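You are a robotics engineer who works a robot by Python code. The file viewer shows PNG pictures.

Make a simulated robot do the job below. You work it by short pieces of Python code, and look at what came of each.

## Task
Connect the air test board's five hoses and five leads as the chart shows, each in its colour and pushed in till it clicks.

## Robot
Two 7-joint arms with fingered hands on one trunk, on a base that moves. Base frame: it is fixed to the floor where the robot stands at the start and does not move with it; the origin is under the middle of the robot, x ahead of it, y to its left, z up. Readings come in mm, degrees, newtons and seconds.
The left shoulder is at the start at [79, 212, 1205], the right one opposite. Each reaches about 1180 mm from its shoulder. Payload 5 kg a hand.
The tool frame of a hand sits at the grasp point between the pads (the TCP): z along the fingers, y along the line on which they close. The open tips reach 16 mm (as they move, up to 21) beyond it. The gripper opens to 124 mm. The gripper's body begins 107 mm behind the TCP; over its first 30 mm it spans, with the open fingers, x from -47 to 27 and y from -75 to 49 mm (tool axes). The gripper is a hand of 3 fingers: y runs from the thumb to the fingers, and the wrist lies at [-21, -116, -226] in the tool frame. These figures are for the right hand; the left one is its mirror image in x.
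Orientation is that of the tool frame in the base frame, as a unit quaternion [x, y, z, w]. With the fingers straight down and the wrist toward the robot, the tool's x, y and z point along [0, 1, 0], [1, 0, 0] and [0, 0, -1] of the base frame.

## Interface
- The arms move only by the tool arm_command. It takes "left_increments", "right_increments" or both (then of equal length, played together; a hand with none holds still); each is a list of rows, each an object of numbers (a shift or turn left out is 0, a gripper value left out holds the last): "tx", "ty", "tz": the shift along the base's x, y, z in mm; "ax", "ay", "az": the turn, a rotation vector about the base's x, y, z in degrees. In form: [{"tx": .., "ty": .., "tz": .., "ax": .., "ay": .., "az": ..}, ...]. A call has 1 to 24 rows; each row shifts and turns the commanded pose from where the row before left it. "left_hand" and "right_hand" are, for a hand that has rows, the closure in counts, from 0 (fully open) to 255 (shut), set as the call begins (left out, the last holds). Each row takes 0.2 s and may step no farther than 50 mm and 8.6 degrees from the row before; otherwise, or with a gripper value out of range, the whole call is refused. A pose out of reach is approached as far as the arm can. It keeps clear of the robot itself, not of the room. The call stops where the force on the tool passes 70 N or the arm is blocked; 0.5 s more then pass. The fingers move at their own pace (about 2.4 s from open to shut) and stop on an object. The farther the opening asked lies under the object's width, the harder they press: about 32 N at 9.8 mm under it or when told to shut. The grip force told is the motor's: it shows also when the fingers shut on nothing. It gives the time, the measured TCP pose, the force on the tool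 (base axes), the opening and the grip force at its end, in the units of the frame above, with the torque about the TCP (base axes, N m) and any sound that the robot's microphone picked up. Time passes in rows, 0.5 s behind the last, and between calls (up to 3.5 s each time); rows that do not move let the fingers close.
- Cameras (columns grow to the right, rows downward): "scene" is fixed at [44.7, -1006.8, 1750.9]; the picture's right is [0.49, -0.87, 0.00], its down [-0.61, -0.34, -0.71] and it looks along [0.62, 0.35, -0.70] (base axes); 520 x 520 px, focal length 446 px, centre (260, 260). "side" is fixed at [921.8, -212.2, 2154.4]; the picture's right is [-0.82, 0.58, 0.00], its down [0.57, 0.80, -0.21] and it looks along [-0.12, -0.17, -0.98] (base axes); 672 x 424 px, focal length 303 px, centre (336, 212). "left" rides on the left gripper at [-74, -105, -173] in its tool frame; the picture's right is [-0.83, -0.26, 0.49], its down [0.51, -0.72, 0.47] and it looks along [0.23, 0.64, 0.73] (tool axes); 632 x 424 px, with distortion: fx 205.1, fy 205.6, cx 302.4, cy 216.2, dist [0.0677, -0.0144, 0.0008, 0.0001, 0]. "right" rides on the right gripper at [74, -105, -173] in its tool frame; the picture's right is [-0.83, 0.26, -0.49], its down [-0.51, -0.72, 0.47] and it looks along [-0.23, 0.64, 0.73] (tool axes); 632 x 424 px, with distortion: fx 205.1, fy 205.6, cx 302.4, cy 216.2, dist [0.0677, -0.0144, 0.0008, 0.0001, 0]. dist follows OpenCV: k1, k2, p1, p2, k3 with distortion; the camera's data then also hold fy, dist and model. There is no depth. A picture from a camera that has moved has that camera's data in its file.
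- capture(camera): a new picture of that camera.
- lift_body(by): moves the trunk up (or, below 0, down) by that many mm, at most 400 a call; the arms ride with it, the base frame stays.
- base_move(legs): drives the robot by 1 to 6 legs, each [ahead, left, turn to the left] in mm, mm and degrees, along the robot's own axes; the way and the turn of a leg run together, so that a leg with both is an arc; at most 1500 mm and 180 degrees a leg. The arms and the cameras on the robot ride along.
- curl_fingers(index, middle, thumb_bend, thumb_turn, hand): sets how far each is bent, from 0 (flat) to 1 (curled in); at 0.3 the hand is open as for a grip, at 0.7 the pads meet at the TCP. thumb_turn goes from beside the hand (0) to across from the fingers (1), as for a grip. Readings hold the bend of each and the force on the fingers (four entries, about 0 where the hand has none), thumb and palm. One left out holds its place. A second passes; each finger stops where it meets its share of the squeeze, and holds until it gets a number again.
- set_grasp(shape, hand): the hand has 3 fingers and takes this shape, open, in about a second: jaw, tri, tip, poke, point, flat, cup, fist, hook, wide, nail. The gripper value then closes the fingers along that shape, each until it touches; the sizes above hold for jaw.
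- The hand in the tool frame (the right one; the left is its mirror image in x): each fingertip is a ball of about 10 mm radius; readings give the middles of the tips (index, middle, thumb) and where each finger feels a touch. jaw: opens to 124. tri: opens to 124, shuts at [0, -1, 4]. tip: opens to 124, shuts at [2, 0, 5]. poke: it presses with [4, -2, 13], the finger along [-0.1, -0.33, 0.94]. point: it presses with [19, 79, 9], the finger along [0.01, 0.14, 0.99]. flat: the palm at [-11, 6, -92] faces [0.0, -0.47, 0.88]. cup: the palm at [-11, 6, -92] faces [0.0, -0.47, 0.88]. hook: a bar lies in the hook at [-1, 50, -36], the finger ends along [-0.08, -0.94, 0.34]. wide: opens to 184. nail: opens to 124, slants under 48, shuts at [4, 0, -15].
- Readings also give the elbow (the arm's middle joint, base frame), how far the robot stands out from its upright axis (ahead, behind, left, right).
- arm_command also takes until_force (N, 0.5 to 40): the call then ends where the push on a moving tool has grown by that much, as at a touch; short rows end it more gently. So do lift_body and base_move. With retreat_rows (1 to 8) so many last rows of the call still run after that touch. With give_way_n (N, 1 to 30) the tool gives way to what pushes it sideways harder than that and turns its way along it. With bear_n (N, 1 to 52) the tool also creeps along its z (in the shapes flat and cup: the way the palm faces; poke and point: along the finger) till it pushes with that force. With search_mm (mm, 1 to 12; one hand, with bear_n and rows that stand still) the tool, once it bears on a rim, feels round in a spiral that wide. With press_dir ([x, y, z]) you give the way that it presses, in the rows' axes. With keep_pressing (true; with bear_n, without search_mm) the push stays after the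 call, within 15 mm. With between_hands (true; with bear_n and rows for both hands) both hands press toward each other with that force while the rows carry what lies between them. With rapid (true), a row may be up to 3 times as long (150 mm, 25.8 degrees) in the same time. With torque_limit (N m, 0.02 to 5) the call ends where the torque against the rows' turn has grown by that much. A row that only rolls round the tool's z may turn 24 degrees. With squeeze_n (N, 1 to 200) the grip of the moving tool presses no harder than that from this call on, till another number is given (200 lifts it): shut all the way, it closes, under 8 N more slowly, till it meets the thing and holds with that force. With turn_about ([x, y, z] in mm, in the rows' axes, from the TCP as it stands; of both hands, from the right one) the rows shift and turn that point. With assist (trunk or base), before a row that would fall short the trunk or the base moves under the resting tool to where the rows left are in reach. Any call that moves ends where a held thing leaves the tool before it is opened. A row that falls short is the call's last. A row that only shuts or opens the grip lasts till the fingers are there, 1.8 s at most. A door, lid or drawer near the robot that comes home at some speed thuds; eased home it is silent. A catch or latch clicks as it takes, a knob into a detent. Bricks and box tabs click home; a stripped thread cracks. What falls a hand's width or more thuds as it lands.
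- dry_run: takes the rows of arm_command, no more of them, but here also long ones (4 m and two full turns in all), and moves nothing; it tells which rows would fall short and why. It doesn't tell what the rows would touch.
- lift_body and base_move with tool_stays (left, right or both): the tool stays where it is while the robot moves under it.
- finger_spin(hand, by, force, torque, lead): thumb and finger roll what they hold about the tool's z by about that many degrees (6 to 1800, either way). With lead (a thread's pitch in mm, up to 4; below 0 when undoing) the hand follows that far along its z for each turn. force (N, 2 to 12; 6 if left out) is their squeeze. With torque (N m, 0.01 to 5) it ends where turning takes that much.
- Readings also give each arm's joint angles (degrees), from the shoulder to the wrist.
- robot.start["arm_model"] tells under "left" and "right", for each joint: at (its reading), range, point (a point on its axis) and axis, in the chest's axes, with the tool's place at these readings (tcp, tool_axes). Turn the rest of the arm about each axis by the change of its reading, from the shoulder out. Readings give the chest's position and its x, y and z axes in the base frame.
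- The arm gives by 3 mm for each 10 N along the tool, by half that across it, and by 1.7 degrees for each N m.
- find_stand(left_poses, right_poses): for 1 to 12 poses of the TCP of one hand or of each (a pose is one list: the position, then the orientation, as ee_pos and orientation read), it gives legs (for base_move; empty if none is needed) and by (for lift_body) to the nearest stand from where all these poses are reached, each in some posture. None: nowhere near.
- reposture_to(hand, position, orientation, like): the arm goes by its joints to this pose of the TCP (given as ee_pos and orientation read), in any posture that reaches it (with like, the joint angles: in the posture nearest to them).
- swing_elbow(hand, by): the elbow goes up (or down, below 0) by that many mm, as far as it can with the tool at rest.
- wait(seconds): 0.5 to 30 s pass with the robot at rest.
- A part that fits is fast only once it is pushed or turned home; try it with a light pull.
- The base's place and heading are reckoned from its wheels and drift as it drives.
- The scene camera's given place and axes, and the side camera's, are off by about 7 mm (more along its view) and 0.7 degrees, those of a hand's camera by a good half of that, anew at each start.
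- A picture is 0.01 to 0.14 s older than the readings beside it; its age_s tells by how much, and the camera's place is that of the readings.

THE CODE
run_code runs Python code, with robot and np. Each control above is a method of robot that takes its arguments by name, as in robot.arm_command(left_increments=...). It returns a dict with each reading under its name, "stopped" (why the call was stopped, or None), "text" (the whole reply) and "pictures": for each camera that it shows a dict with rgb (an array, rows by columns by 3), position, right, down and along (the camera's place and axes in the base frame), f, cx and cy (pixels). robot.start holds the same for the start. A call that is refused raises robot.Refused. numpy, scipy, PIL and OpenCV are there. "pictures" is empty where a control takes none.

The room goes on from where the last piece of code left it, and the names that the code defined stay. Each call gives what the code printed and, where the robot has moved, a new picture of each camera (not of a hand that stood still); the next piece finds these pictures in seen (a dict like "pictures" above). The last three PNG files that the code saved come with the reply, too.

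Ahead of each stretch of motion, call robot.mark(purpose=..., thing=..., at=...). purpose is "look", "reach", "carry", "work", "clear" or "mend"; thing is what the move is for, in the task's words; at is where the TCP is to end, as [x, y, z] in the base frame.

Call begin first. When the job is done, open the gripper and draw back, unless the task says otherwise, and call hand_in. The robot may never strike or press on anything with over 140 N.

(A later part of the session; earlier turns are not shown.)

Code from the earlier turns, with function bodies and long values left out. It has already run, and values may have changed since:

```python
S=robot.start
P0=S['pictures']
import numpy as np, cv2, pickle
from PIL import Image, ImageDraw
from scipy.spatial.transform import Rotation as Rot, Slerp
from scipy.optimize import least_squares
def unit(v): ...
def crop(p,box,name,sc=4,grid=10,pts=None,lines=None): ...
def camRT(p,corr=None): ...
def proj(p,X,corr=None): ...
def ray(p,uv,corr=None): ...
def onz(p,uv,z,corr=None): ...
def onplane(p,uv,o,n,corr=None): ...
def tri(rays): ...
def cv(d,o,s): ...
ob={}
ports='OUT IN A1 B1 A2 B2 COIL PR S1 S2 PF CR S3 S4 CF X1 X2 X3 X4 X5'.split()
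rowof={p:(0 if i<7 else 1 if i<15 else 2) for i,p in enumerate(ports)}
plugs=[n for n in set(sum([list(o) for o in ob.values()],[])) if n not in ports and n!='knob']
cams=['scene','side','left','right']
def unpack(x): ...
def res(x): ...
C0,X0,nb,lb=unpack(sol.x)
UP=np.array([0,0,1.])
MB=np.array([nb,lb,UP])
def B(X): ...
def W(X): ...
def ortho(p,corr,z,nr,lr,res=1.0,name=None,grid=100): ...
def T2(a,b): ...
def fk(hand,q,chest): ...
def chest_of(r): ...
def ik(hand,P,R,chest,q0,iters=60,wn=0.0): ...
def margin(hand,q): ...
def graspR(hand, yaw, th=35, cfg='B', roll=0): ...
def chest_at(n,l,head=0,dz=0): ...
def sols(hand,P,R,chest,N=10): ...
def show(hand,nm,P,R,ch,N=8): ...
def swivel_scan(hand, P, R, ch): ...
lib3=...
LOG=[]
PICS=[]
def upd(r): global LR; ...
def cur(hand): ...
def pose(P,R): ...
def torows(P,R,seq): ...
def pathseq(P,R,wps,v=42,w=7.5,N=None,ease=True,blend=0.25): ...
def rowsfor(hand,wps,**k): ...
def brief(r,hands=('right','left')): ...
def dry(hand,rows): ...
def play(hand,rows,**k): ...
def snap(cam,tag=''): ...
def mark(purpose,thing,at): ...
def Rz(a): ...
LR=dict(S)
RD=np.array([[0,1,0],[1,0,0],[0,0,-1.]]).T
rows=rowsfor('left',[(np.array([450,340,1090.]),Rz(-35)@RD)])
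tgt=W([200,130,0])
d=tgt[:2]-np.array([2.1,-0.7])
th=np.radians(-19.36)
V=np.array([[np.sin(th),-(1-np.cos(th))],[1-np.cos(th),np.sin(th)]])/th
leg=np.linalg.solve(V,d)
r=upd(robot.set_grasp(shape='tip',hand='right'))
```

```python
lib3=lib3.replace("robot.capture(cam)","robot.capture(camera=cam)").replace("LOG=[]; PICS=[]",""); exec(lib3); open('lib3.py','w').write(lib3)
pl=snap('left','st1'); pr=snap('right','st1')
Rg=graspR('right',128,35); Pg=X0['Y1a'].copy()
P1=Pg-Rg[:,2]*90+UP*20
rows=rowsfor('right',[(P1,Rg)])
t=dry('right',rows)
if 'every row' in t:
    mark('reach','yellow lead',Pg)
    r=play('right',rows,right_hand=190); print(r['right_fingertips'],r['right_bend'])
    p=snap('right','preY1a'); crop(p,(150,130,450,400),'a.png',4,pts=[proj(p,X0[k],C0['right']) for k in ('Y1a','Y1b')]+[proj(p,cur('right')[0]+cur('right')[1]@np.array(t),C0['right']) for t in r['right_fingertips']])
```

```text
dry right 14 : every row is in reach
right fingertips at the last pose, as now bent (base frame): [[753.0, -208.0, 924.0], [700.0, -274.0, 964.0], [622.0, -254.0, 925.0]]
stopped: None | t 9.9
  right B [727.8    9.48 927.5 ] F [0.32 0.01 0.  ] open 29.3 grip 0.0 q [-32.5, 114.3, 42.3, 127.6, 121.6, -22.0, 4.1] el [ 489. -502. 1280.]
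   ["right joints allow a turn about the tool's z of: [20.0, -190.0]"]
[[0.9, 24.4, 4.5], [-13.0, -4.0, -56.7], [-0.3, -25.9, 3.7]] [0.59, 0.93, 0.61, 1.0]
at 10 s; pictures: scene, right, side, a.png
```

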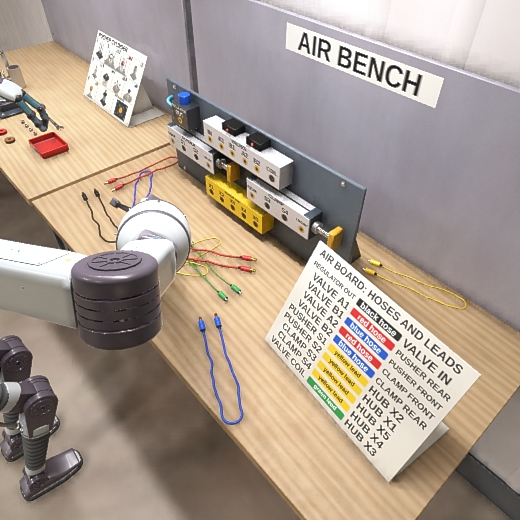

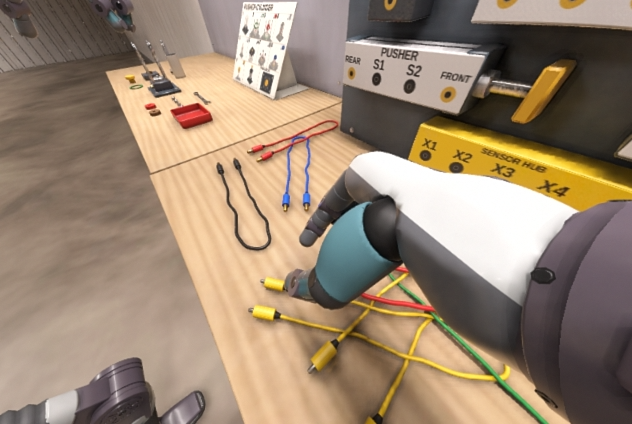

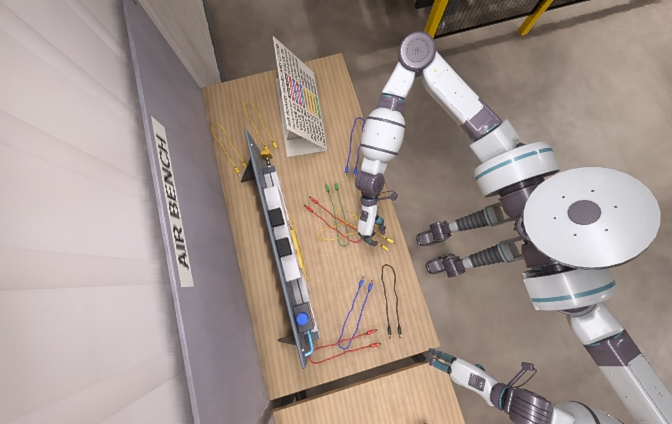

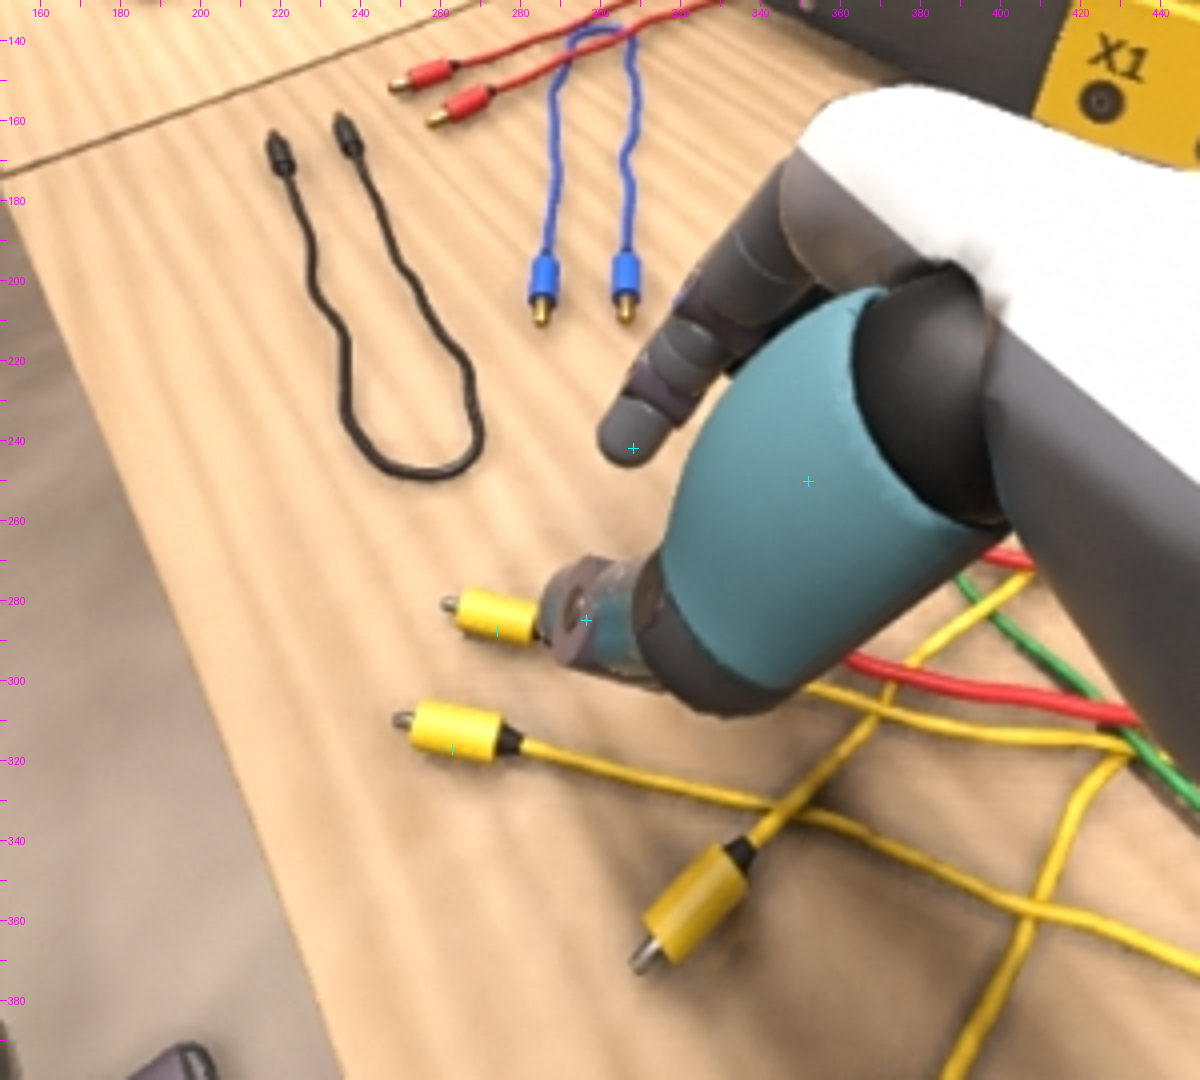

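```python
lib4=r'''
from scipy.optimize import minimize
from scipy.spatial import ConvexHull
AIR=set('OUT IN A1 B1 A2 B2 PR PF CR CF'.split())
def rect(p,X,corr,half=20,res=0.25,n=None,l=None):
    l=lb if l is None else l
    s=np.arange(-half,half+1e-6,res); a,b=np.meshgrid(s,s)
    uv=proj(p,X-a[...,None]*l-b[...,None]*UP,corr).astype(np.float32)-0.5
    return cv2.remap(p['rgb'],uv[...,0],uv[...,1],cv2.INTER_CUBIC)
def colscore(rgb,col):
    f=rgb.astype(float)+8; r,g,b=f[...,0],f[...,1],f[...,2]; s=r+g+b
    if col=='Y': return np.clip(((r+g)/2-b)/s*3,0.4,0.95)
    if col=='R': return np.clip((r-g)/s*3,0.3,1.1)
    if col=='B': return np.clip((b-r)/s*3,-0.3,0.8)
    if col=='G': return np.clip((g-r)/s*3,-0.15,0.55)
    if col=='K': return np.clip(1-r/255,0.2,0.68)
def cylpts(C,d,r,a,b,m=24):
    d=unit(d); e=unit(np.cross(d,UP if abs(d[2])<0.9 else [1,0,0])); f=np.cross(d,e); t=np.arange(m)*2*np.pi/m
    c=r*(np.cos(t)[:,None]*e+np.sin(t)[:,None]*f)
    return np.vstack([C+d*a+c,C+d*b+c])
def hullsd(uv,G):
    eq=ConvexHull(uv).equations; return (G@eq[:,:2].T+eq[:,2]).max(-1)
def hulline(uv):
    v=ConvexHull(uv).vertices; return uv[np.r_[v,v[0]]]
RB=dict(Y=8.0,G=8.0,R=7.5,B=7.5,K=7.5); LB=30.0
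PIN=dict(Y=(2.5,10),G=(2.5,10),R=(4,16),B=(4,16),K=(4,16))
def plugcost(p,corr,col,C,d,win,r=None,L=None,mask=None):
    x0,y0,x1,y1=win; G=np.stack(np.meshgrid(np.arange(x0,x1)+.5,np.arange(y0,y1)+.5),-1)
    sc=colscore(p['rgb'][y0:y1,x0:x1],col); L=L or LB
    sd=hullsd(proj(p,cylpts(C,d,r or RB[col],-L/2,L/2),corr),G)
    al=1/(1+np.exp(np.clip(sd/0.45,-30,30))); w=np.ones_like(al) if mask is None else mask[y0:y1,x0:x1]*1.0
    al=al[w>0]; sc=sc[w>0]
    return -np.corrcoef(al,sc)[0,1] if al.std()>1e-6 else 1
def winof(p,corr,col,C,d,m=4):
    uv=proj(p,cylpts(C,d,RB[col],-LB/2,LB/2),corr); H,Wd=p['rgb'].shape[:2]
    return (max(0,int(uv[:,0].min()-m)),max(0,int(uv[:,1].min()-m)),min(Wd,int(uv[:,0].max()+m+1)),min(H,int(uv[:,1].max()+m+1)))
def dyaw(y): return W([np.cos(np.radians(y)),np.sin(np.radians(y)),0])
def fitplug(p,corr,col,C,yaw,free=False,mask=None,search=6):
    C=np.array(C,float)
    if search:
        win=winof(p,corr,col,C,dyaw(yaw),8)
        g=[(plugcost(p,corr,col,C+[a,b,0],dyaw(yaw),win,mask=mask),a,b) for a in np.arange(-search,search+1,3) for b in np.arange(-search,search+1,3)]
        _,a,b=min(g); C=C+[a,b,0]
    for it in range(2):
        win=winof(p,corr,col,C,dyaw(yaw),3)
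        f=lambda x: plugcost(p,corr,col,C+[x[0],x[1],0],dyaw(yaw+x[2]*3),win,*( (RB[col]+x[3],LB+x[4]) if free else (None,None)),mask=mask)
        k=5 if free else 3
        o=minimize(f,np.zeros(k),method='Nelder-Mead',options=dict(initial_simplex=np.vstack([np.zeros(k),np.eye(k)*1.5]),xatol=0.03,fatol=1e-5))
        C=C+[o.x[0],o.x[1],0]; yaw=yaw+o.x[2]*3
    return (C,yaw,-o.fun)+((RB[col]+o.x[3],LB+o.x[4]) if free else ())
def pluglines(p,corr,col,C,d):
    return [hulline(proj(p,cylpts(C,d,RB[col],-LB/2,LB/2),corr)),hulline(proj(p,cylpts(C,d,PIN[col][0],LB/2,LB/2+PIN[col][1]),corr))]
'''
exec(lib4); open('lib4.py','w').write(lib4)
for p in PICS:
    P,R=p['tool']; Rc,t=camRT(p); print(p['cam'],p['tag'],R.T@(t-P),np.degrees(Rot.from_matrix(R.T@Rc).as_rotvec()))
p=PICS[-1]
for k,y in (('Y1a',128),('Y1b',133),('Y2a',180),('B1a',-125),('B1b',-125)):
    print(k,[np.round(B(v),1) if np.ndim(v) else round(v,2) for v in fitplug(p,C0['right'],k[0],X0[k],y,free=True)],B(X0[k]))
ims=[]
for p in PICS:
    ims.append(np.hstack([rect(p,X0[k],C0[p['cam']]) for k in ('PR','S1','S2','PF','X1','X2','IN')]))
Image.fromarray(np.vstack(ims)).save('a.png')
```

```text
left start [ -71.84 -104.74 -171.65] [ -31.79  -48.85 -144.13]
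right start [  72.55 -105.7  -172.9 ] [-31.78  48.86 144.32]
left st1 [ -72.71 -105.64 -172.  ] [ -31.9   -48.78 -144.3 ]
right st1 [  72.52 -104.76 -175.86] [-31.8   48.84 144.24]
right preY1a [  74.1  -104.62 -172.14] [-31.79  48.69 144.11]
Y1a [array([699.1,  54. , 831.3]), np.float64(128.27), np.float64(0.89), np.float64(7.43), np.float64(25.17)] [696.43  50.84 831.34]
Y1b [array([669.5,  29.4, 831.3]), np.float64(131.28), np.float64(0.84), np.float64(7.67), np.float64(26.45)] [665.31  26.43 831.34]
Y2a [array([702.2, -50.7, 831.3]), np.float64(181.77), np.float64(0.89), np.float64(7.55), np.float64(28.13)] [698.72 -55.79 831.34]
B1a [array([844.5, 171.4, 831.3]), np.float64(-127.29), np.float64(0.92), np.float64(6.81), np.float64(21.08)] [839.71 163.83 831.34]
B1b [array([811.6, 196.9, 831.3]), np.float64(-126.09), np.float64(0.91), np.float64(6.68), np.float64(22.03)] [806.58 189.44 831.34]
at 10 s; pictures: a.png
```

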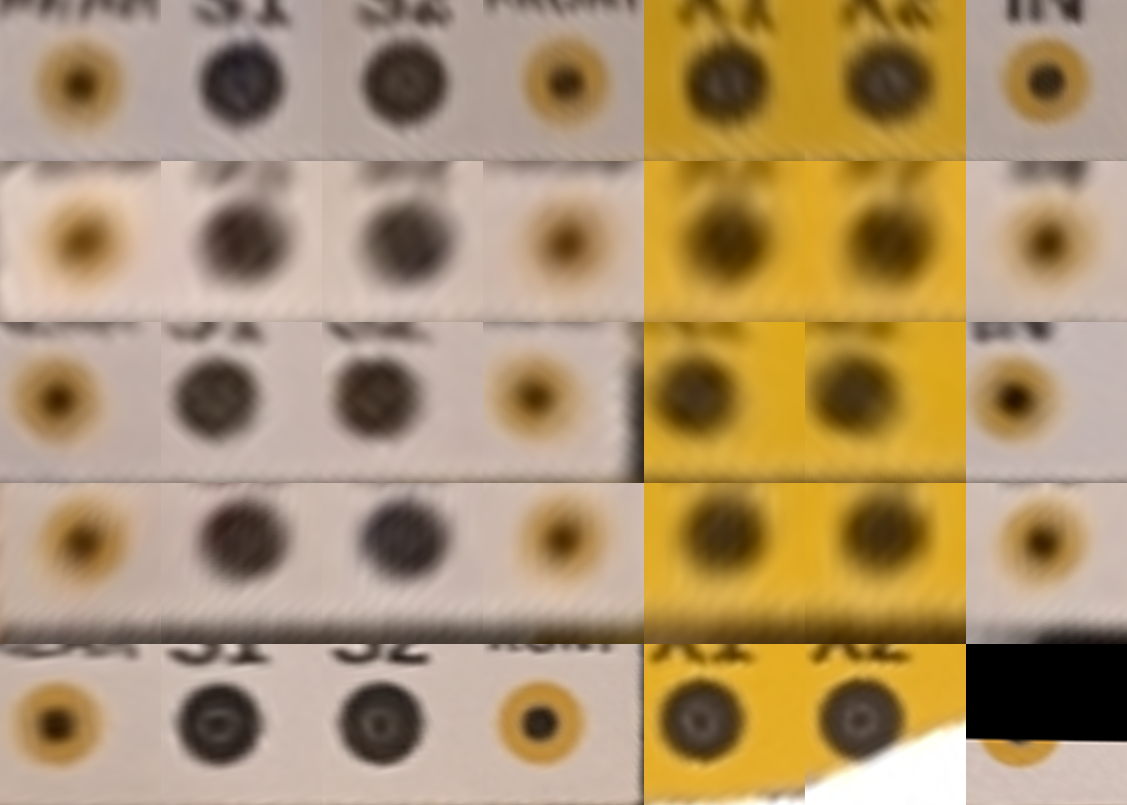

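```python
lib5=r'''
from scipy.sparse import lil_matrix
def setstand(s):
    global MB,nb,lb,TB,STAND
    STAND=s; y,tx,ty=M['stand'][s]; nb=np.array([np.cos(np.radians(y)),np.sin(np.radians(y)),0]); lb=np.array([-nb[1],nb[0],0]); MB=np.array([nb,lb,UP]); TB=np.array([tx,ty,0.])
def Bp(X): return np.asarray(X,float)@MB.T+TB
def Wp(X): return (np.asarray(X,float)-TB)@MB
def standM(v):
    y,tx,ty=v; c,s=np.cos(np.radians(y)),np.sin(np.radians(y)); return np.array([[c,s,0],[-s,c,0],[0,0,1.]]),np.array([tx,ty,0.])
def camof(p,m=None,noise=None,frame='rep'):
    """calibrated camera dict; frame 'rep' = as the robot reports at the present stand, 'B' = board"""
    m=m or M; c=p['cam']; q=dict(p)
    if c in ('left','right'):
        P,R=p['tool']; h=m['he'][c]; t=P+R@(HE0[c][0]+h[:3]); Rc=R@HE0[c][1]@Rot.from_rotvec(np.radians(h[3:])).as_matrix()
        if noise is not None: t=t+noise[:3]; Rc=Rot.from_rotvec(np.radians(noise[3:])).as_matrix()@Rc
        A,T=standM(m['stand'][p['stand']])
    else:
        Rc,t=camRT(p,m['he'][c]); A,T=standM(m['stand'][0])
    t=A@t+T; Rc=A@Rc
    if frame=='rep': t=Wp(t); Rc=MB.T@Rc
    q.update(position=t,right=Rc[:,0],down=Rc[:,1],along=Rc[:,2]); return q
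def PB(k,m=None):
    m=m or M
    if k in rowof: return np.array([1050.,m['l'][k],m['z'][rowof[k]]])
    return np.r_[m['plug'][k],m['zp'][0]-(0.5 if k[0] in 'RBK' else 0)]
def PW(k): return Wp(PB(k))
def detports(p,keys=None,half=26,thr=0.86):
    q=camof(p); out={}; H,Wd=p['rgb'].shape[:2]; res=0.25
    s=np.arange(-13.5,13.51,res); a,b=np.meshgrid(s,s); rr=np.hypot(a,b)
    for k in keys or ports:
        X=PW(k); Rc,t=camRT(q); c=(X-t)@Rc
        if c[2]<30 or np.hypot(c[0],c[1])/c[2]>1.75: continue
        e=proj(q,np.array([X+12*lb,X-12*lb,X+12*UP,X-12*UP,X]))
        if e.min()<1 or e[:,0].max()>Wd-1 or e[:,1].max()>H-1: continue
        sv=np.linalg.svd(np.array([e[0]-e[1],e[2]-e[3]])/24)[1]
        if sv[1]<0.13: continue
        im=rect(q,X,None,half,res).astype(np.float32)
        g=(im[...,0]-im[...,2]) if k=='OUT' else -im[...,2] if k in AIR else -im[...,0]
        tpl=1/(1+np.exp((rr-10.5)*sv.mean()/0.45)); 
        msk=((rr<13.5)&(rr>(5.5 if k in AIR else 0))).astype(np.float32)
        cc=cv2.matchTemplate(np.ascontiguousarray(g),tpl.astype(np.float32),cv2.TM_CCOEFF_NORMED,mask=msk); cc=np.nan_to_num(cc,posinf=0,neginf=0)
        i,j=np.unravel_index(cc.argmax(),cc.shape)
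        if cc[i,j]<thr or i in(0,cc.shape[0]-1) or j in (0,cc.shape[1]-1): continue
        o=(cc.shape[0]-1)/2; out[k]=proj(q,X-(j-o)*res*lb-(i-o)*res*UP)
    return out
def pack(m):
    return np.concatenate([m['he'][c] for c in cams]+[m['stand'][s] for s in sorted(m['stand'])]+[[m['l'][k] for k in ports],m['z'],m['zp']]+[m['plug'][k] for k in sorted(m['plug'])])
def unpk(x):
    m=dict(he={},stand={},plug={}); i=0
    for c in cams: m['he'][c]=x[i:i+6]; i+=6
    for s in sorted(M['stand']): m['stand'][s]=x[i:i+3]; i+=3
    m['l']=dict(zip(ports,x[i:i+20])); i+=20; m['z']=x[i:i+3]; i+=3; m['zp']=x[i:i+1]; i+=1
    for k in sorted(M['plug']): m['plug'][k]=x[i:i+2]; i+=2
    return m,i
PRI=[]
def adjust(verbose=True):
    global M
    ps=[p for p in PICS if p.get('obs')]; x0=np.r_[pack(M),np.concatenate([p.get('noise',np.zeros(6)) for p in ps])]
    def one(p,m,nz):
        q=camof(p,m,nz,'B'); ks=list(p['obs']); e=proj(q,np.array([PB(k,m) for k in ks]))-np.array([p['obs'][k] for k in ks])
        return np.r_[(e/np.array([0.2 if k in rowof else 0.4 for k in ks])[:,None]/(1 if p['cam'] in('left','right') else 1.5)).ravel(),nz[:3]/0.5,nz[3:]/0.07]
    def glob(m):
        r=[]
        for c in cams:
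            s=(8,0.6) if c in('scene','side') else (2.5,0.35); r+=list(m['he'][c][:3]/s[0])+list(m['he'][c][3:]/s[1])
        r.append((m['l']['X3']+45)/0.05)
        for f in PRI: r+=list(np.atleast_1d(f(m)))
        return np.array(r)
    def f(x):
        m,i=unpk(x); return np.concatenate([one(p,m,x[i+6*j:i+6*j+6]) for j,p in enumerate(ps)]+[glob(m)])
    n0=len(pack(M)); ln=[2*len(p['obs'])+6 for p in ps]; off=np.r_[0,np.cumsum(ln)]
    def jac(x):
        f0=f(x); J=np.zeros((len(f0),len(x)))
        for i in range(n0):
            y=x.copy(); y[i]+=1e-4; J[:,i]=(f(y)-f0)/1e-4
        for k in range(6):
            y=x.copy(); y[n0+k::6]+=1e-4; d=(f(y)-f0)/1e-4
            for j in range(len(ps)): J[off[j]:off[j+1],n0+6*j+k]=d[off[j]:off[j+1]]
        return J
    o=least_squares(f,x0,jac,loss='soft_l1',max_nfev=12,x_scale='jac'); M,i=unpk(o.x)
    for j,p in enumerate(ps): p['noise']=o.x[i+6*j:i+6*j+6]
    setstand(STAND)
    if verbose:
        print('rms',np.sqrt(np.mean(o.fun**2)).round(2),'he',{c:M['he'][c] for c in ('left','right')},'stand',M['stand'],'z',M['z'],M['zp'])
        for j,p in list(enumerate(ps))[-6:]:
            e=np.abs(o.fun[off[j]:off[j+1]-6]).reshape(-1,2).max(1); print('  ',p['cam'],p['tag'],len(e),'noise',p['noise'],'bad',[(k,round(v,1)) for k,v in zip(p['obs'],e) if v>3])
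def snap(cam,tag=''):
    p=dict(robot.capture(camera=cam)['pictures'][cam]); p.update(cam=cam,tag=tag,stand=STAND)
    if cam in ('left','right'): p['tool']=cur(cam); p['tips']=LR[cam+'_fingertips']
    PICS.append(p); return p
'''
exec(lib5); open('lib5.py','w').write(lib5)
HE0={}
for c,sx in (('left',-1),('right',1)):
    HE0[c]=(np.array([74.*sx,-105,-173]),Rot.from_matrix(np.array([p['tool'][1].T@camRT(p)[0] for p in PICS if p['cam']==c])).mean().as_matrix())
M=dict(he={'scene':C0['scene'].copy(),'side':C0['side'].copy(),'left':np.zeros(6),'right':np.zeros(6)},stand={0:np.array([-19.36,0,0]),1:np.array([-19.36,-3,-5.])},
       l={k:B(X0[k])[1] for k in ports},z=np.array([1083,983,883.]),zp=np.array([831.]),plug={k:B(X0[k])[:2] for k in plugs})
for p in PICS: p['stand']=0 if p['tag']=='start' else 1
for c in ('scene','side'):
    p=dict(P0[c]); p.update(cam=c,tag='start',stand=0,obs={k:v for k,v in ob[c].items() if k!='knob'}); PICS.insert(0,p)
YAW=dict(Y1a=128,Y1b=132,Y2a=181,Y2b=188,B1a=-126,B1b=-126,Ka=80,Kb=80,R1a=180,R1b=182,R2a=-57,R2b=-55,Ga=-87,Gb=-92,B2a=66,B2b=63,Y3a=103,Y4a=106,Y4b=104)
setstand(1)
def obsplugs(p,keys,thr=0.8):
    q=camof(p); out={}
    for k in keys:
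        C,y,c=fitplug(q,None,k[0],PW(k),YAW[k]); 
        if c>thr: out[k]=proj(q,C)
        print('  ',k,Bp(C),round(y,1),round(c,2))
    return out
vis={('left','start'):'R1a R1b B1a B1b Ka Kb Y1a Y1b',('right','start'):'R1a R1b B1a B1b Ka Kb Y1a Y1b Y2a Y2b R2a R2b Ga Gb B2a B2b',('left','st1'):'R1a R1b B1a B1b Ka Kb Y1a Y1b Y2a Y2b R2a R2b Ga Gb',('right','st1'):'R1b B1a B1b Y1a Y1b Y2a Y2b R2a R2b Ga Gb B2a B2b',('right','preY1a'):'R1a R1b B1a B1b Ka Kb Y1a Y1b Y2a'}
import io,contextlib
for p in PICS[2:]:
    p['obs']=detports(p)
    with contextlib.redirect_stdout(io.StringIO()): p['obs'].update(obsplugs(p,vis[p['cam'],p['tag']].split()))
    print(p['cam'],p['tag'],list(p['obs']))
adjust()
print({k:round(v,1) for k,v in M['l'].items()}); print(M['plug'])
```

```text
left start ['OUT', 'IN', 'A1', 'B1', 'PR', 'S1', 'S2', 'PF', 'CR', 'X1', 'X2', 'X3', 'X4', 'X5', 'R1a', 'R1b', 'B1a', 'B1b', 'Ka', 'Kb']
right start ['OUT', 'IN', 'A1', 'B1', 'A2', 'B2', 'COIL', 'PR', 'S1', 'S2', 'PF', 'CR', 'S3', 'X1', 'X2', 'X3', 'X4', 'X5', 'R1a', 'R1b', 'B1a', 'B1b', 'Ka', 'Kb', 'R2a', 'R2b', 'B2a', 'B2b']
left st1 ['OUT', 'IN', 'A1', 'B1', 'A2', 'PR', 'S1', 'S2', 'PF', 'CR', 'S3', 'S4', 'X1', 'X2', 'X3', 'X4', 'X5', 'R1a', 'R1b', 'Y1a', 'R2a', 'R2b', 'Ga', 'Gb']
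right st1 ['OUT', 'IN', 'A1', 'B1', 'A2', 'B2', 'COIL', 'PR', 'S1', 'S2', 'PF', 'CR', 'S3', 'S4', 'CF', 'X1', 'X2', 'X3', 'X4', 'X5', 'R1b', 'B1a', 'B1b', 'Y1a', 'Y1b', 'R2a', 'R2b', 'Ga', 'Gb', 'B2a', 'B2b']
right preY1a ['PR', 'S1', 'S2', 'PF', 'X1', 'X2', 'B1a', 'B1b', 'Ka', 'Kb', 'Y1a', 'Y2a']
rms 0.75 he {'left': array([ 0.85,  0.4 ,  0.77, -0.03, -0.11, -0.07]), 'right': array([-0.02,  0.02, -0.79,  0.02,  0.02, -0.13])} stand {0: array([-19.36,   0.45,  -0.02]), 1: array([-19.38,  -3.01,  -4.75])} z [1082.92  982.96  882.81] [830.35]
   scene start 36 noise [0. 0. 0. 0. 0. 0.] bad []
   left start 20 noise [ 0.37  0.11 -0.53  0.04 -0.04  0.06] bad []
   right start 28 noise [ 0.12 -0.12  0.67 -0.08 -0.05  0.04] bad [('B1b', np.float64(3.6))]
   left st1 24 noise [ 0.21  0.75 -0.11  0.01  0.03  0.08] bad []
   right st1 31 noise [-0.27  0.1   0.35 -0.01  0.    0.03] bad [('B1a', np.float64(3.5)), ('B1b', np.float64(3.3))]
   right preY1a 12 noise [ 0.21 -0.14  0.55 -0.05 -0.12 -0.01] bad [('B1a', np.float64(5.1)), ('B1b', np.float64(4.9))]
{'OUT': np.float64(204.5), 'IN': np.float64(49.6), 'A1': np.float64(-5.5), 'B1': np.float64(-55.6), 'A2': np.float64(-110.3), 'B2': np.float64(-160.6), 'COIL': np.float64(-220.3), 'PR': np.float64(270.1), 'S1': np.float64(205.0), 'S2': np.float64(134.8), 'PF': np.float64(69.8), 'CR': np.float64(-140.3), 'S3': np.float64(-204.9), 'S4': np.float64(-274.9), 'CF': np.float64(-339.8), 'X1': np.float64(65.0), 'X2': np.float64(10.1), 'X3': np.float64(-45.0), 'X4': np.float64(-100.2), 'X5': np.float64(-155.0)}
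{'B1a': array([841.34, 165.98]), 'B1b': array([808.59, 191.81]), 'B2a': array([ 757.31, -338.52]), 'B2b': array([ 719.45, -320.98]), 'Ga': array([ 865.93, -279.08]), 'Gb': array([ 823.11, -275.02]), 'Ka': array([784.6 , 379.75]), 'Kb': array([743.74, 389.31]), 'R1a': array([864.47, 416.1 ]), 'R1b': array([864.39, 364.07]), 'R2a': array([ 968.2 , -207.22]), 'R2b': array([ 936.54, -237.92]), 'Y1a': array([696.28,  49.83]), 'Y1b': array([665.61,  23.59]), 'Y2a': array([698.59, -55.73]), 'Y2b': array([ 689.18, -125.59]), 'Y3a': array([1044.41, -548.44]), 'Y4a': array([1241.09, -473.51]), 'Y4b': array([1199.27, -485.97])}
at 10 s; pictures: none, as the robot has not moved
```

```python
p=PICS[-1]; q=camof(p,noise=p['noise'])
L=[]
for k in ('Y1a','Y1b','Y2a'):
    C,y,c=fitplug(q,None,'Y',PW(k),YAW[k]); print(k,Bp(C),y,c); L+=pluglines(q,None,'Y',C,dyaw(y))
P,R=p['tool']
def ball(q,C,r=10):
    t,_=ray(q,np.array([0.,0])); return hulline(proj(q,cylpts(C,C-t,r,0,0.01)))
L+=[ball(q,P+R@np.array(t)) for t in (p['tips'][0],p['tips'][2])]
crop(p,(235,225,355,385),'a.png',8,lines=L)
L=[]
for k in ('B1a','B1b'):
    C,y,c=fitplug(q,None,'B',PW(k),YAW[k]); print(k,Bp(C),y,c); L+=pluglines(q,None,'B',C,dyaw(y))
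crop(p,(270,180,320,220),'b.png',14,lines=L)
```

```text
Y1a [695.73  49.9  830.35] 128.1150200931281 0.8367450919094447
Y1b [665.62  25.18 830.35] 131.38680135232858 0.8034962478145381
Y2a [698.35 -56.08 830.35] 181.1240284589639 0.8826926000141234
B1a [845.23 170.35 829.85] -127.88419231182363 0.8757280392556852
B1b [812.22 196.15 829.85] -126.70500320832858 0.8686867757740263
at 10 s; pictures: a.png, b.png
```

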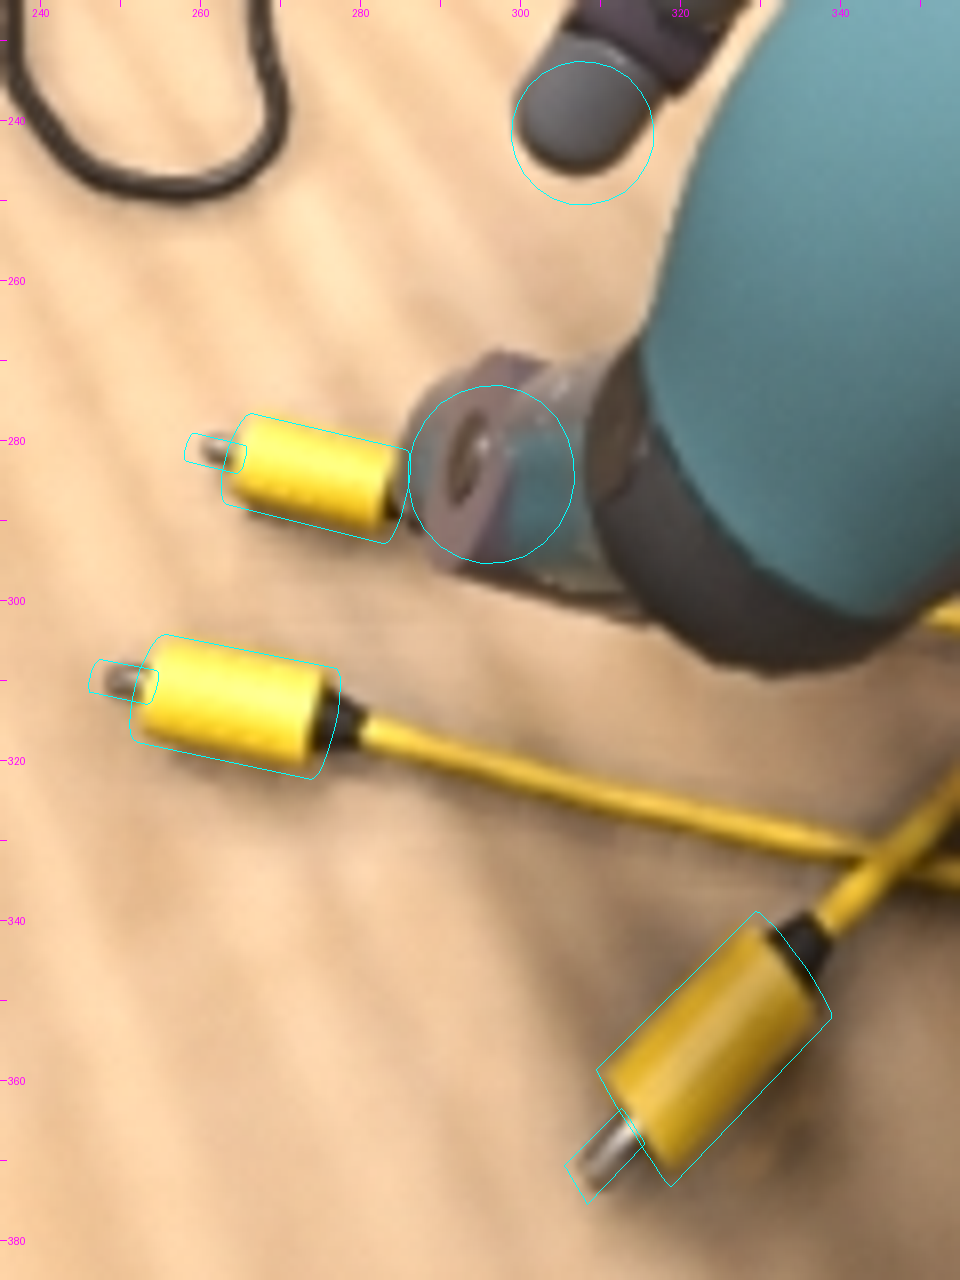

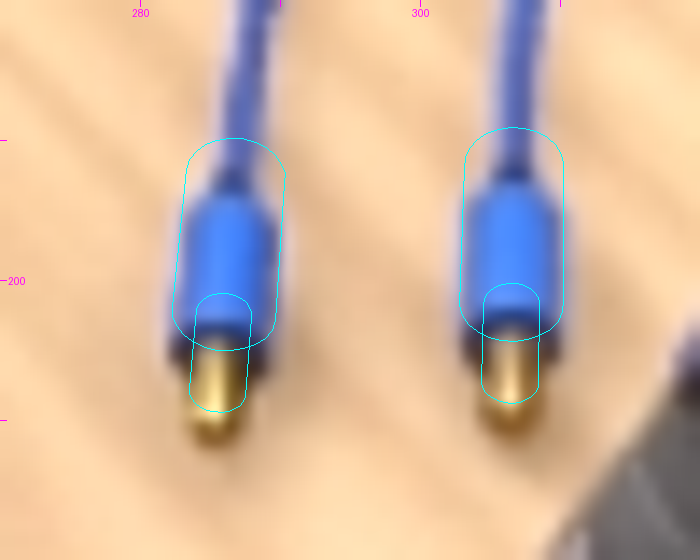

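```python
LB=27.0; RB=dict(Y=7.5,G=7.5,R=7.2,B=7.2,K=7.2)
C,y,c=fitplug(q,None,'Y',PW('Y1a'),128); print(Bp(C),y,c)
PINCH=np.array([0.4,-0.7,4.3])
Rg=graspR('right',y,35); d=dyaw(y)
ball0=C-2*d+Rg[:,1]*1.5; ball0[2]=833
Pg=ball0-Rg@PINCH
rows=rowsfor('right',[(Pg+UP*35-d*8,Rg),(Pg+UP*18,Rg)],v=25)
mark('reach','yellow lead',Pg)
r=play('right',rows,right_hand=203); print(r['right_fingertips'],B(cur('right')[0]-Pg))
p=snap('right','Y1a+18'); q=camof(p); P,R=p['tool']
L=pluglines(q,None,'Y',C,d)+[ball(q,P+R@np.array(t)) for t in (p['tips'][0],p['tips'][2])]
crop(p,(240,215,350,335),'a.png',9,lines=L)
```

```text
[695.72  49.56 830.35] 128.09142009318887 0.8742269266736121
stopped: None | t 11.4
  right B [703.51  52.28 853.5 ] F [ 0.45 -0.69  0.2 ] open 25.1 grip 0.1 q [-34.8, 126.0, 31.3, 129.2, 111.5, -3.0, 12.9] el [ 565. -452. 1302.]
   ["right joints allow a turn about the tool's z of: [10.0, 0.0]"]
[[1.8, 23.0, 5.3], [-13.0, -4.0, -56.7], [0.0, -23.4, 3.8]] [ 0.08  0.38 17.21]
at 11 s; pictures: scene, right, side, a.png
```

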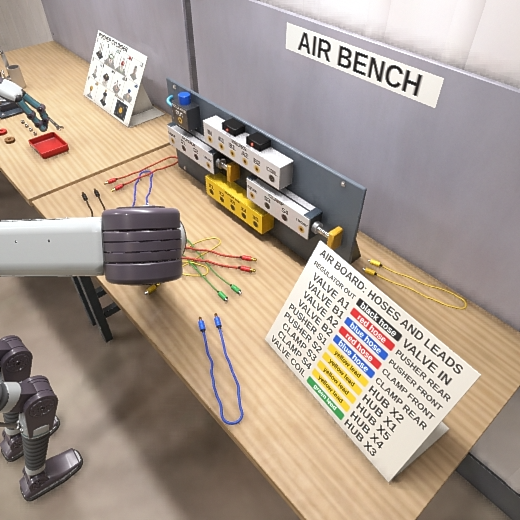

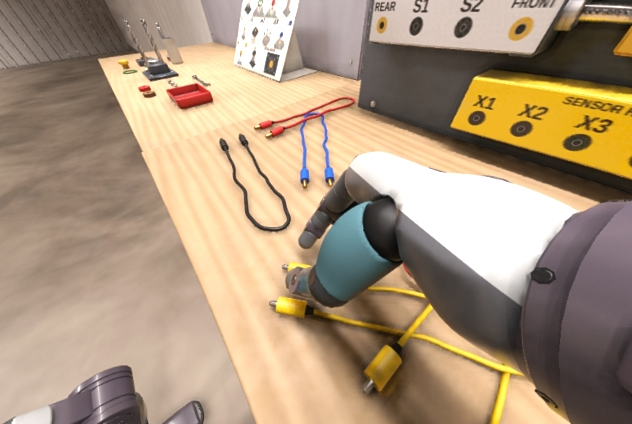

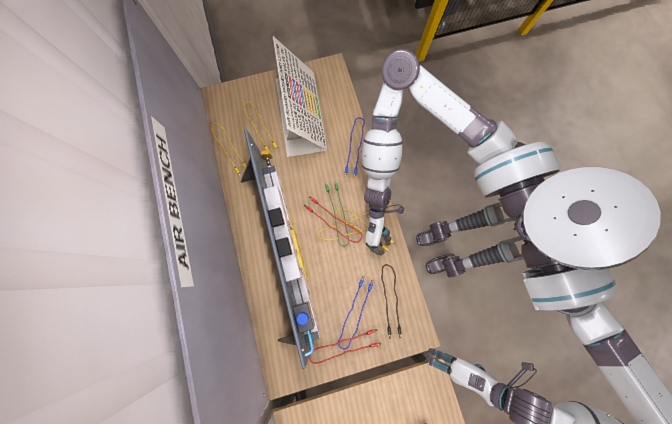

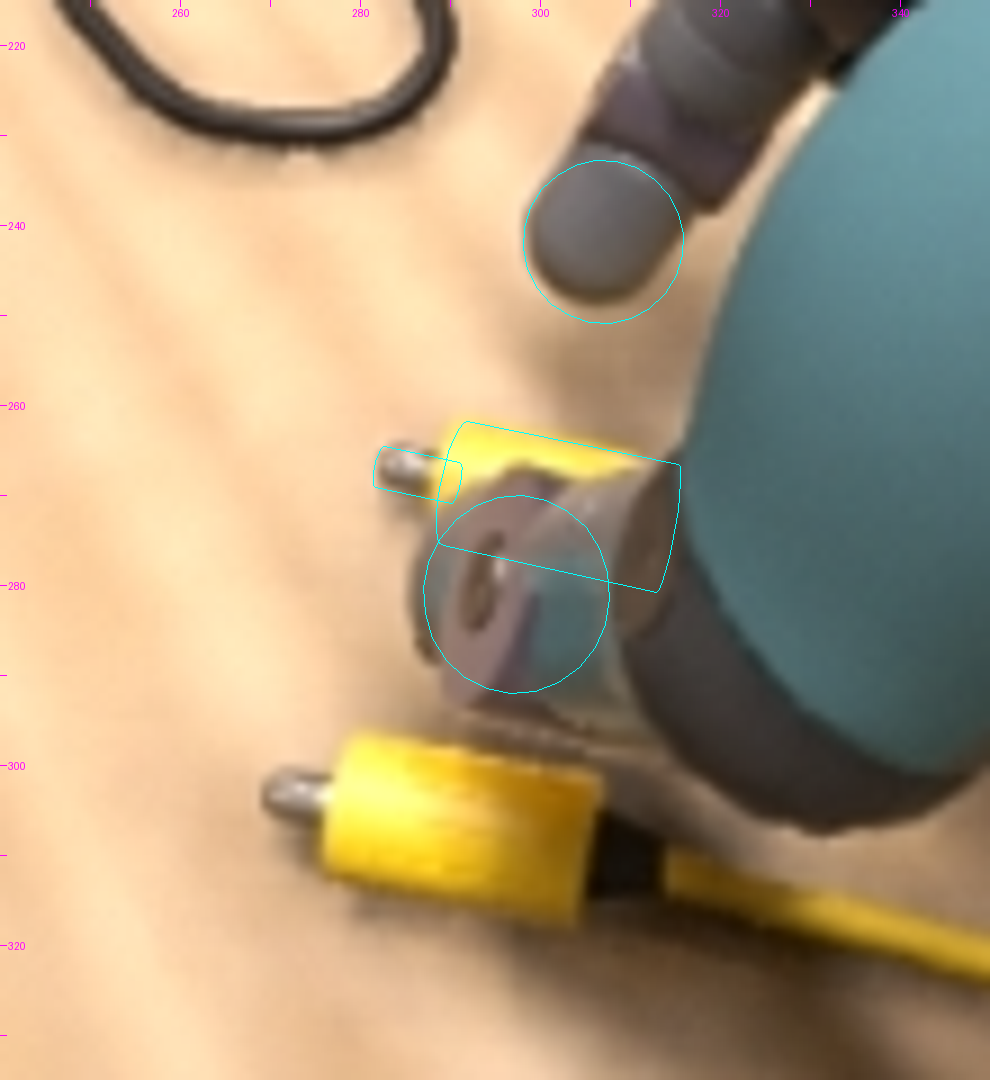

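```python
p['obs']=detports(p); p['obs'].update(obsplugs(p,['Y1b','Y2a']))
rows=[dict(tz=-5)]*2+[dict(tz=-2.5)]*2+[dict(tz=-1.2)]*6
r=play('right',rows,until_force=2.5); print(r['text'])
P,R=cur('right'); print([Bp(P+R@np.array(t)) for t in r['right_fingertips']])
```

```text
Y1b [665.67  24.91 830.35] 131.0 0.91
   Y2a [697.82 -55.96 830.35] 185.7 0.77
stopped: stopped in row 7 (right hand): the force on the tool changed by as much as was asked; the commanded pose now lies on the row's line, as far along as the tool got | t 13.2
  right B [705.12  52.21 836.7 ] F [0.47 0.48 0.4 ] open 25.2 grip 0.0 q [-36.9, 126.7, 31.2, 128.2, 110.7, -1.7, 12.6] el [ 573. -449. 1298.]
   ["right joints allow a turn about the tool's z of: [10.0, 0.0]", "stopped in row 7 (right hand): the force on the tool changed by as much as was asked; the commanded pose now lies on the row's line, as far along as the tool got"]
clock: 13.2
left_ee_pos: [769.8, 234.8, 1088.6]
left_orientation: [0.951, 0.31, 0.0, 0.0]
left_force: [0.1, -0.3, -0.4]
left_moment: [0.01, -0.01, 0.02]
left_opening: 123.7
left_grip_force: 0.0
left_shape: jaw
left_bend: [0.3, 0.3, 0.3, 0.97]
left_finger forces: [0.1, 0.1, 0.1, 0.0, 0.0, 0.1]
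left_fingertips: [[-9.2, 70.6, 3.7], [16.3, 72.3, 5.5], [0.2, -71.6, 1.3]]
left_joint angles: [87.6, 104.9, -43.6, 141.3, 103.0, -56.3, 6.1]
left_elbow: [459.1, 698.9, 1279.7]
right_ee_pos: [682.5, -184.7, 836.7]
right_orientation: [0.558, 0.774, 0.177, -0.241]
right_force: [0.6, 0.3, 0.4]
right_moment: [-0.01, -0.01, 0.0]
right_opening: 25.2
right_grip_force: 0.0
right_shape: tip
right_bend: [0.61, 0.93, 0.62, 1.0]
right_finger forces: [0.0, 0.0, 0.1, 0.0, 0.3, 0.1]
right_fingertips: [[1.8, 23.0, 5.3], [-13.0, -4.0, -56.7], [0.0, -23.6, 2.3]]
right_joint angles: [-36.9, 126.7, 31.2, 128.2, 110.7, -1.7, 12.6]
right_elbow: [391.2, -613.4, 1297.6]
right joints allow a turn about the tool's z of: [10.0, 0.0]
trunk travel left (down, up): [-400.0, 164.0]
robot x, y, heading: [232.8, 57.0, -18.7]
stands out: [596.0, 271.0, 770.0, 679.0]
chest position: [291.0, 39.1, 1213.9]
chest axes: [[0.8219, -0.2808, -0.4957], [0.3233, 0.9463, 0.0], [0.4691, -0.1602, 0.8685]]
stopped in row 7 (right hand): the force on the tool changed by as much as was asked; the commanded pose now lies on the row's line, as far along as the tool got
[array([717.57,  65.1 , 833.49]), array([725.11,  10.85, 875.82]), array([682.64,  34.07, 834.69])]
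at 13 s; pictures: scene, right, side
```

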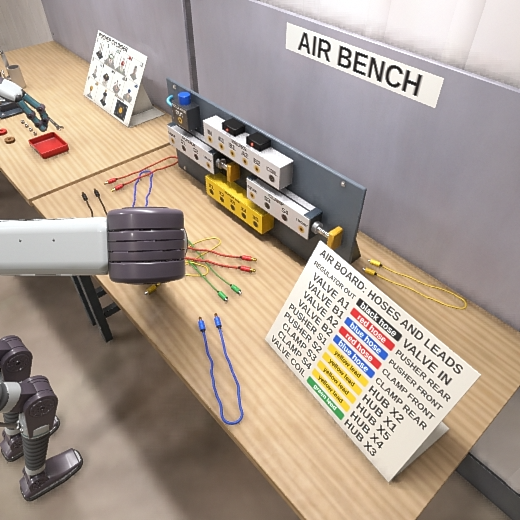

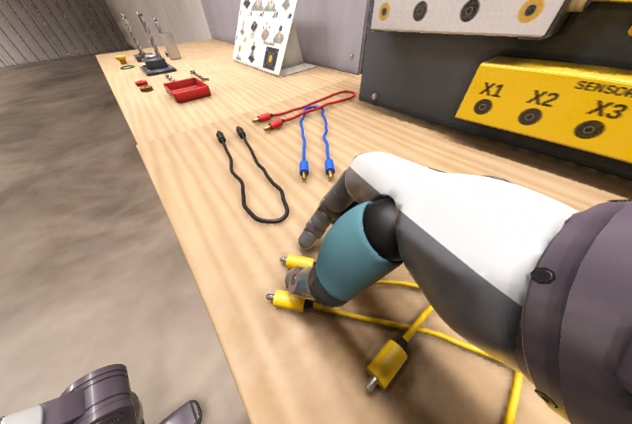

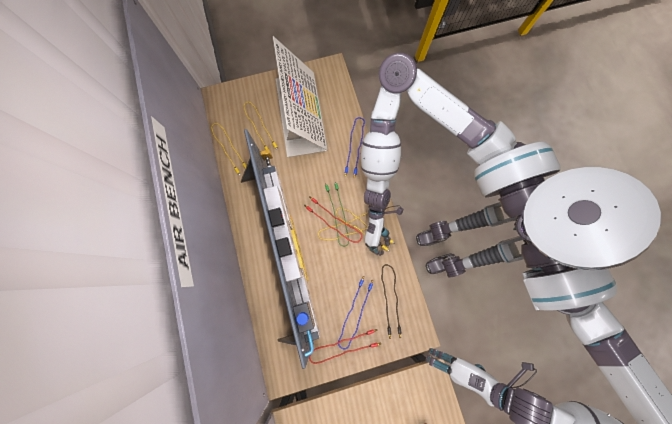

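```python
def fing(r,h): print('  tips',r[h+'_fingertips'],'ff',r[h+'_finger forces'],'bend',r[h+'_bend'],'mom',B(r[h+'_moment']))
r=play('right',[dict(tz=0)]*3,right_hand=255); fing(r,'right')
p=snap('right','Y1a closed'); q=camof(p); P,R=p['tool']
L=pluglines(q,None,'Y',C,d)+[ball(q,P+R@np.array(t)) for t in (p['tips'][0],p['tips'][2])]
crop(p,(250,215,350,325),'a.png',9,lines=L)
```

```text
stopped: None | t 15.3
  right B [703.96  53.71 841.5 ] F [ 0.   1.8 11.2] open 5.0 grip 0.1 q [-36.6, 126.5, 31.5, 128.4, 110.9, -2.1, 12.8] el [ 572. -450. 1297.]
   ['left_mean force: [-0.12, -0.09, 0.15]', 'right_mean force: [0.35, 1.2, 5.4]', "right joints allow a turn about the tool's z of: [10.0, 0.0]"]
  tips [[5.5, 6.3, 4.1], [-12.5, -3.8, -68.0], [1.0, -7.7, 1.2]] ff [0.0, 0.0, 0.0, 0.0, 0.1, 0.0] bend [0.71, 0.99, 0.69, 1.0] mom [ 0.04 -0.01 -0.04]
at 15 s; pictures: scene, right, side, a.png
```

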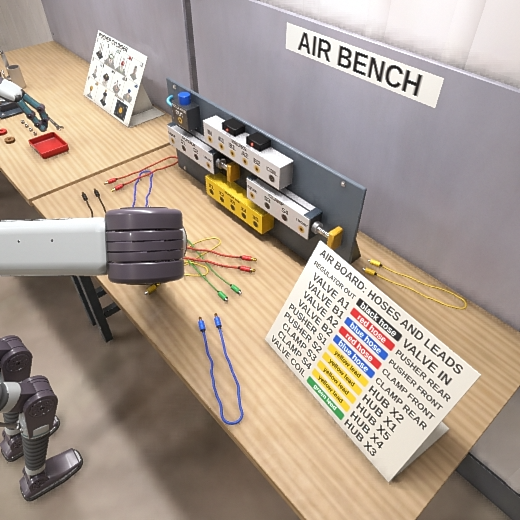

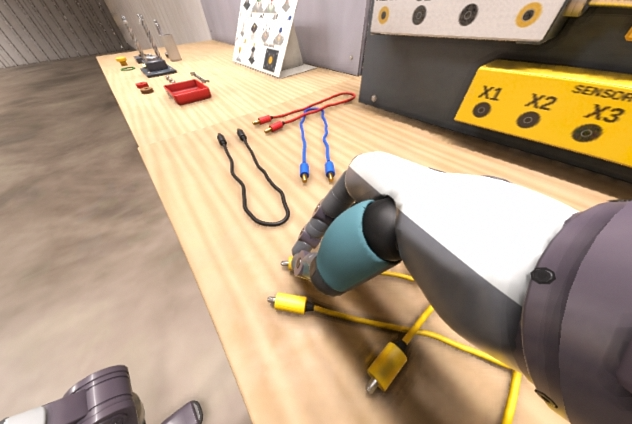

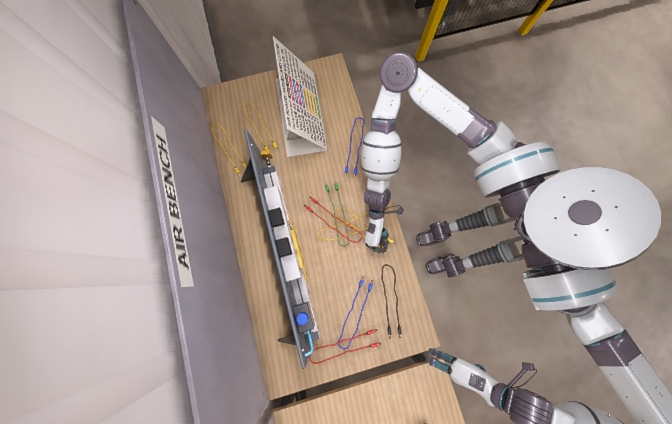

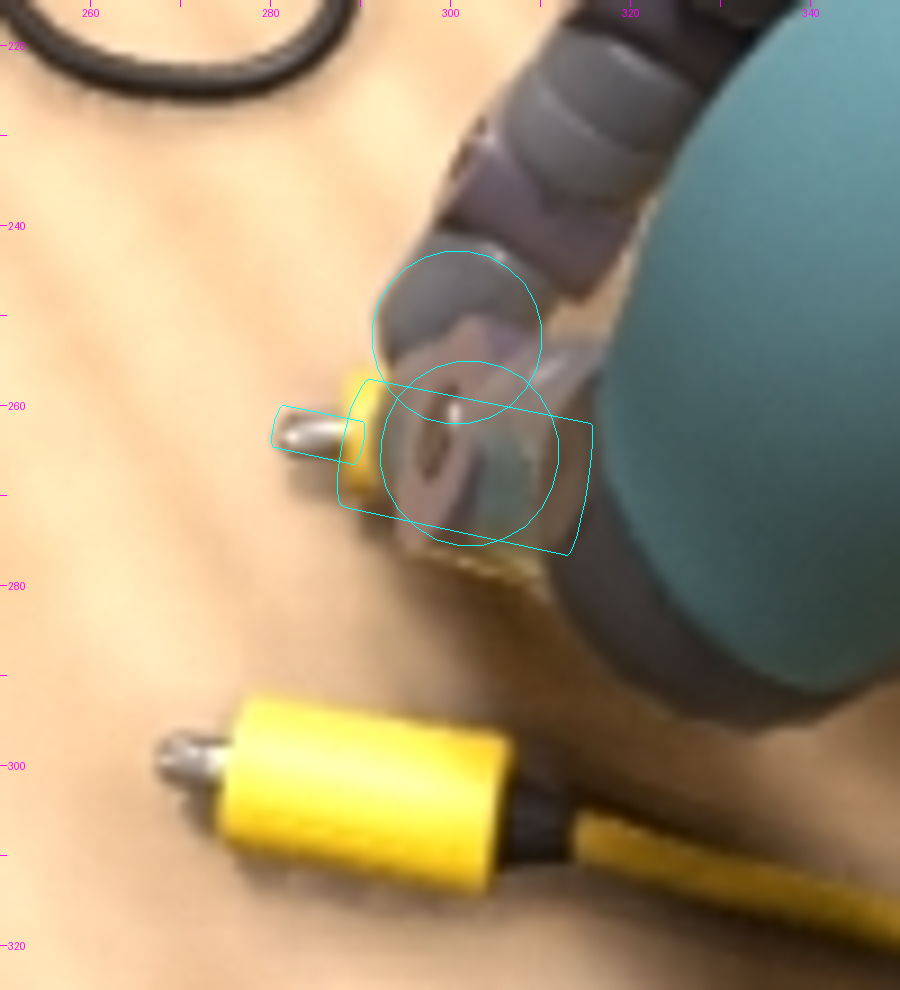

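```python
print(LOG[-1]['text'])
r=robot.capture(camera='left'); print(r['text'])
pl=dict(r['pictures']['left']); pl.update(cam='left',stand=1,tool=cur('left')); ql=camof(pl)
u=proj(ql,C); print(u)
crop(pl,(u[0]-30,u[1]-35,u[0]+30,u[1]+25),'a.png',14,lines=pluglines(ql,None,'Y',C,d)+[ball(ql,P+R@np.array(t)) for t in (p['tips'][0],p['tips'][2])])
crop(pl,(u[0]-30,u[1]-35,u[0]+30,u[1]+25),'b.png',14)
```

```text
clock: 15.3
left_ee_pos: [769.4, 235.2, 1088.6]
left_orientation: [0.951, 0.31, 0.0, 0.0]
left_force: [0.1, -0.7, -1.2]
left_mean force: [-0.12, -0.09, 0.15]
left_moment: [-0.01, 0.0, -0.03]
left_opening: 123.7
left_grip_force: 0.1
left_shape: jaw
left_bend: [0.3, 0.3, 0.3, 0.97]
left_finger forces: [0.0, 0.0, 0.0, 0.1, 0.1, 0.1]
left_fingertips: [[-9.2, 70.6, 3.7], [16.3, 72.3, 5.5], [0.2, -71.6, 1.3]]
left_joint angles: [87.6, 104.9, -43.7, 141.3, 103.0, -56.3, 6.1]
left_elbow: [459.1, 698.9, 1279.7]
right_ee_pos: [681.9, -182.9, 841.5]
right_orientation: [0.558, 0.774, 0.178, -0.241]
right_force: [0.6, 1.7, 11.2]
right_mean force: [0.35, 1.2, 5.4]
right_moment: [0.04, -0.02, -0.04]
right_opening: 5.0
right_grip_force: 0.1
right_shape: tip
right_bend: [0.71, 0.99, 0.69, 1.0]
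right_finger forces: [0.0, 0.0, 0.0, 0.0, 0.1, 0.0]
right_fingertips: [[5.5, 6.3, 4.1], [-12.5, -3.8, -68.0], [1.0, -7.7, 1.2]]
right_joint angles: [-36.6, 126.5, 31.5, 128.4, 110.9, -2.1, 12.8]
right_elbow: [390.7, -614.6, 1296.6]
right joints allow a turn about the tool's z of: [10.0, 0.0]
trunk travel left (down, up): [-400.0, 164.0]
robot x, y, heading: [232.8, 57.0, -18.7]
stands out: [596.0, 271.0, 770.0, 680.0]
chest position: [289.4, 40.8, 1214.9]
chest axes: [[0.8221, -0.281, -0.4952], [0.3233, 0.9463, -0.0002], [0.4686, -0.1599, 0.8688]]
taken
[435.54 131.79]
at 16 s; pictures: a.png, b.png
```

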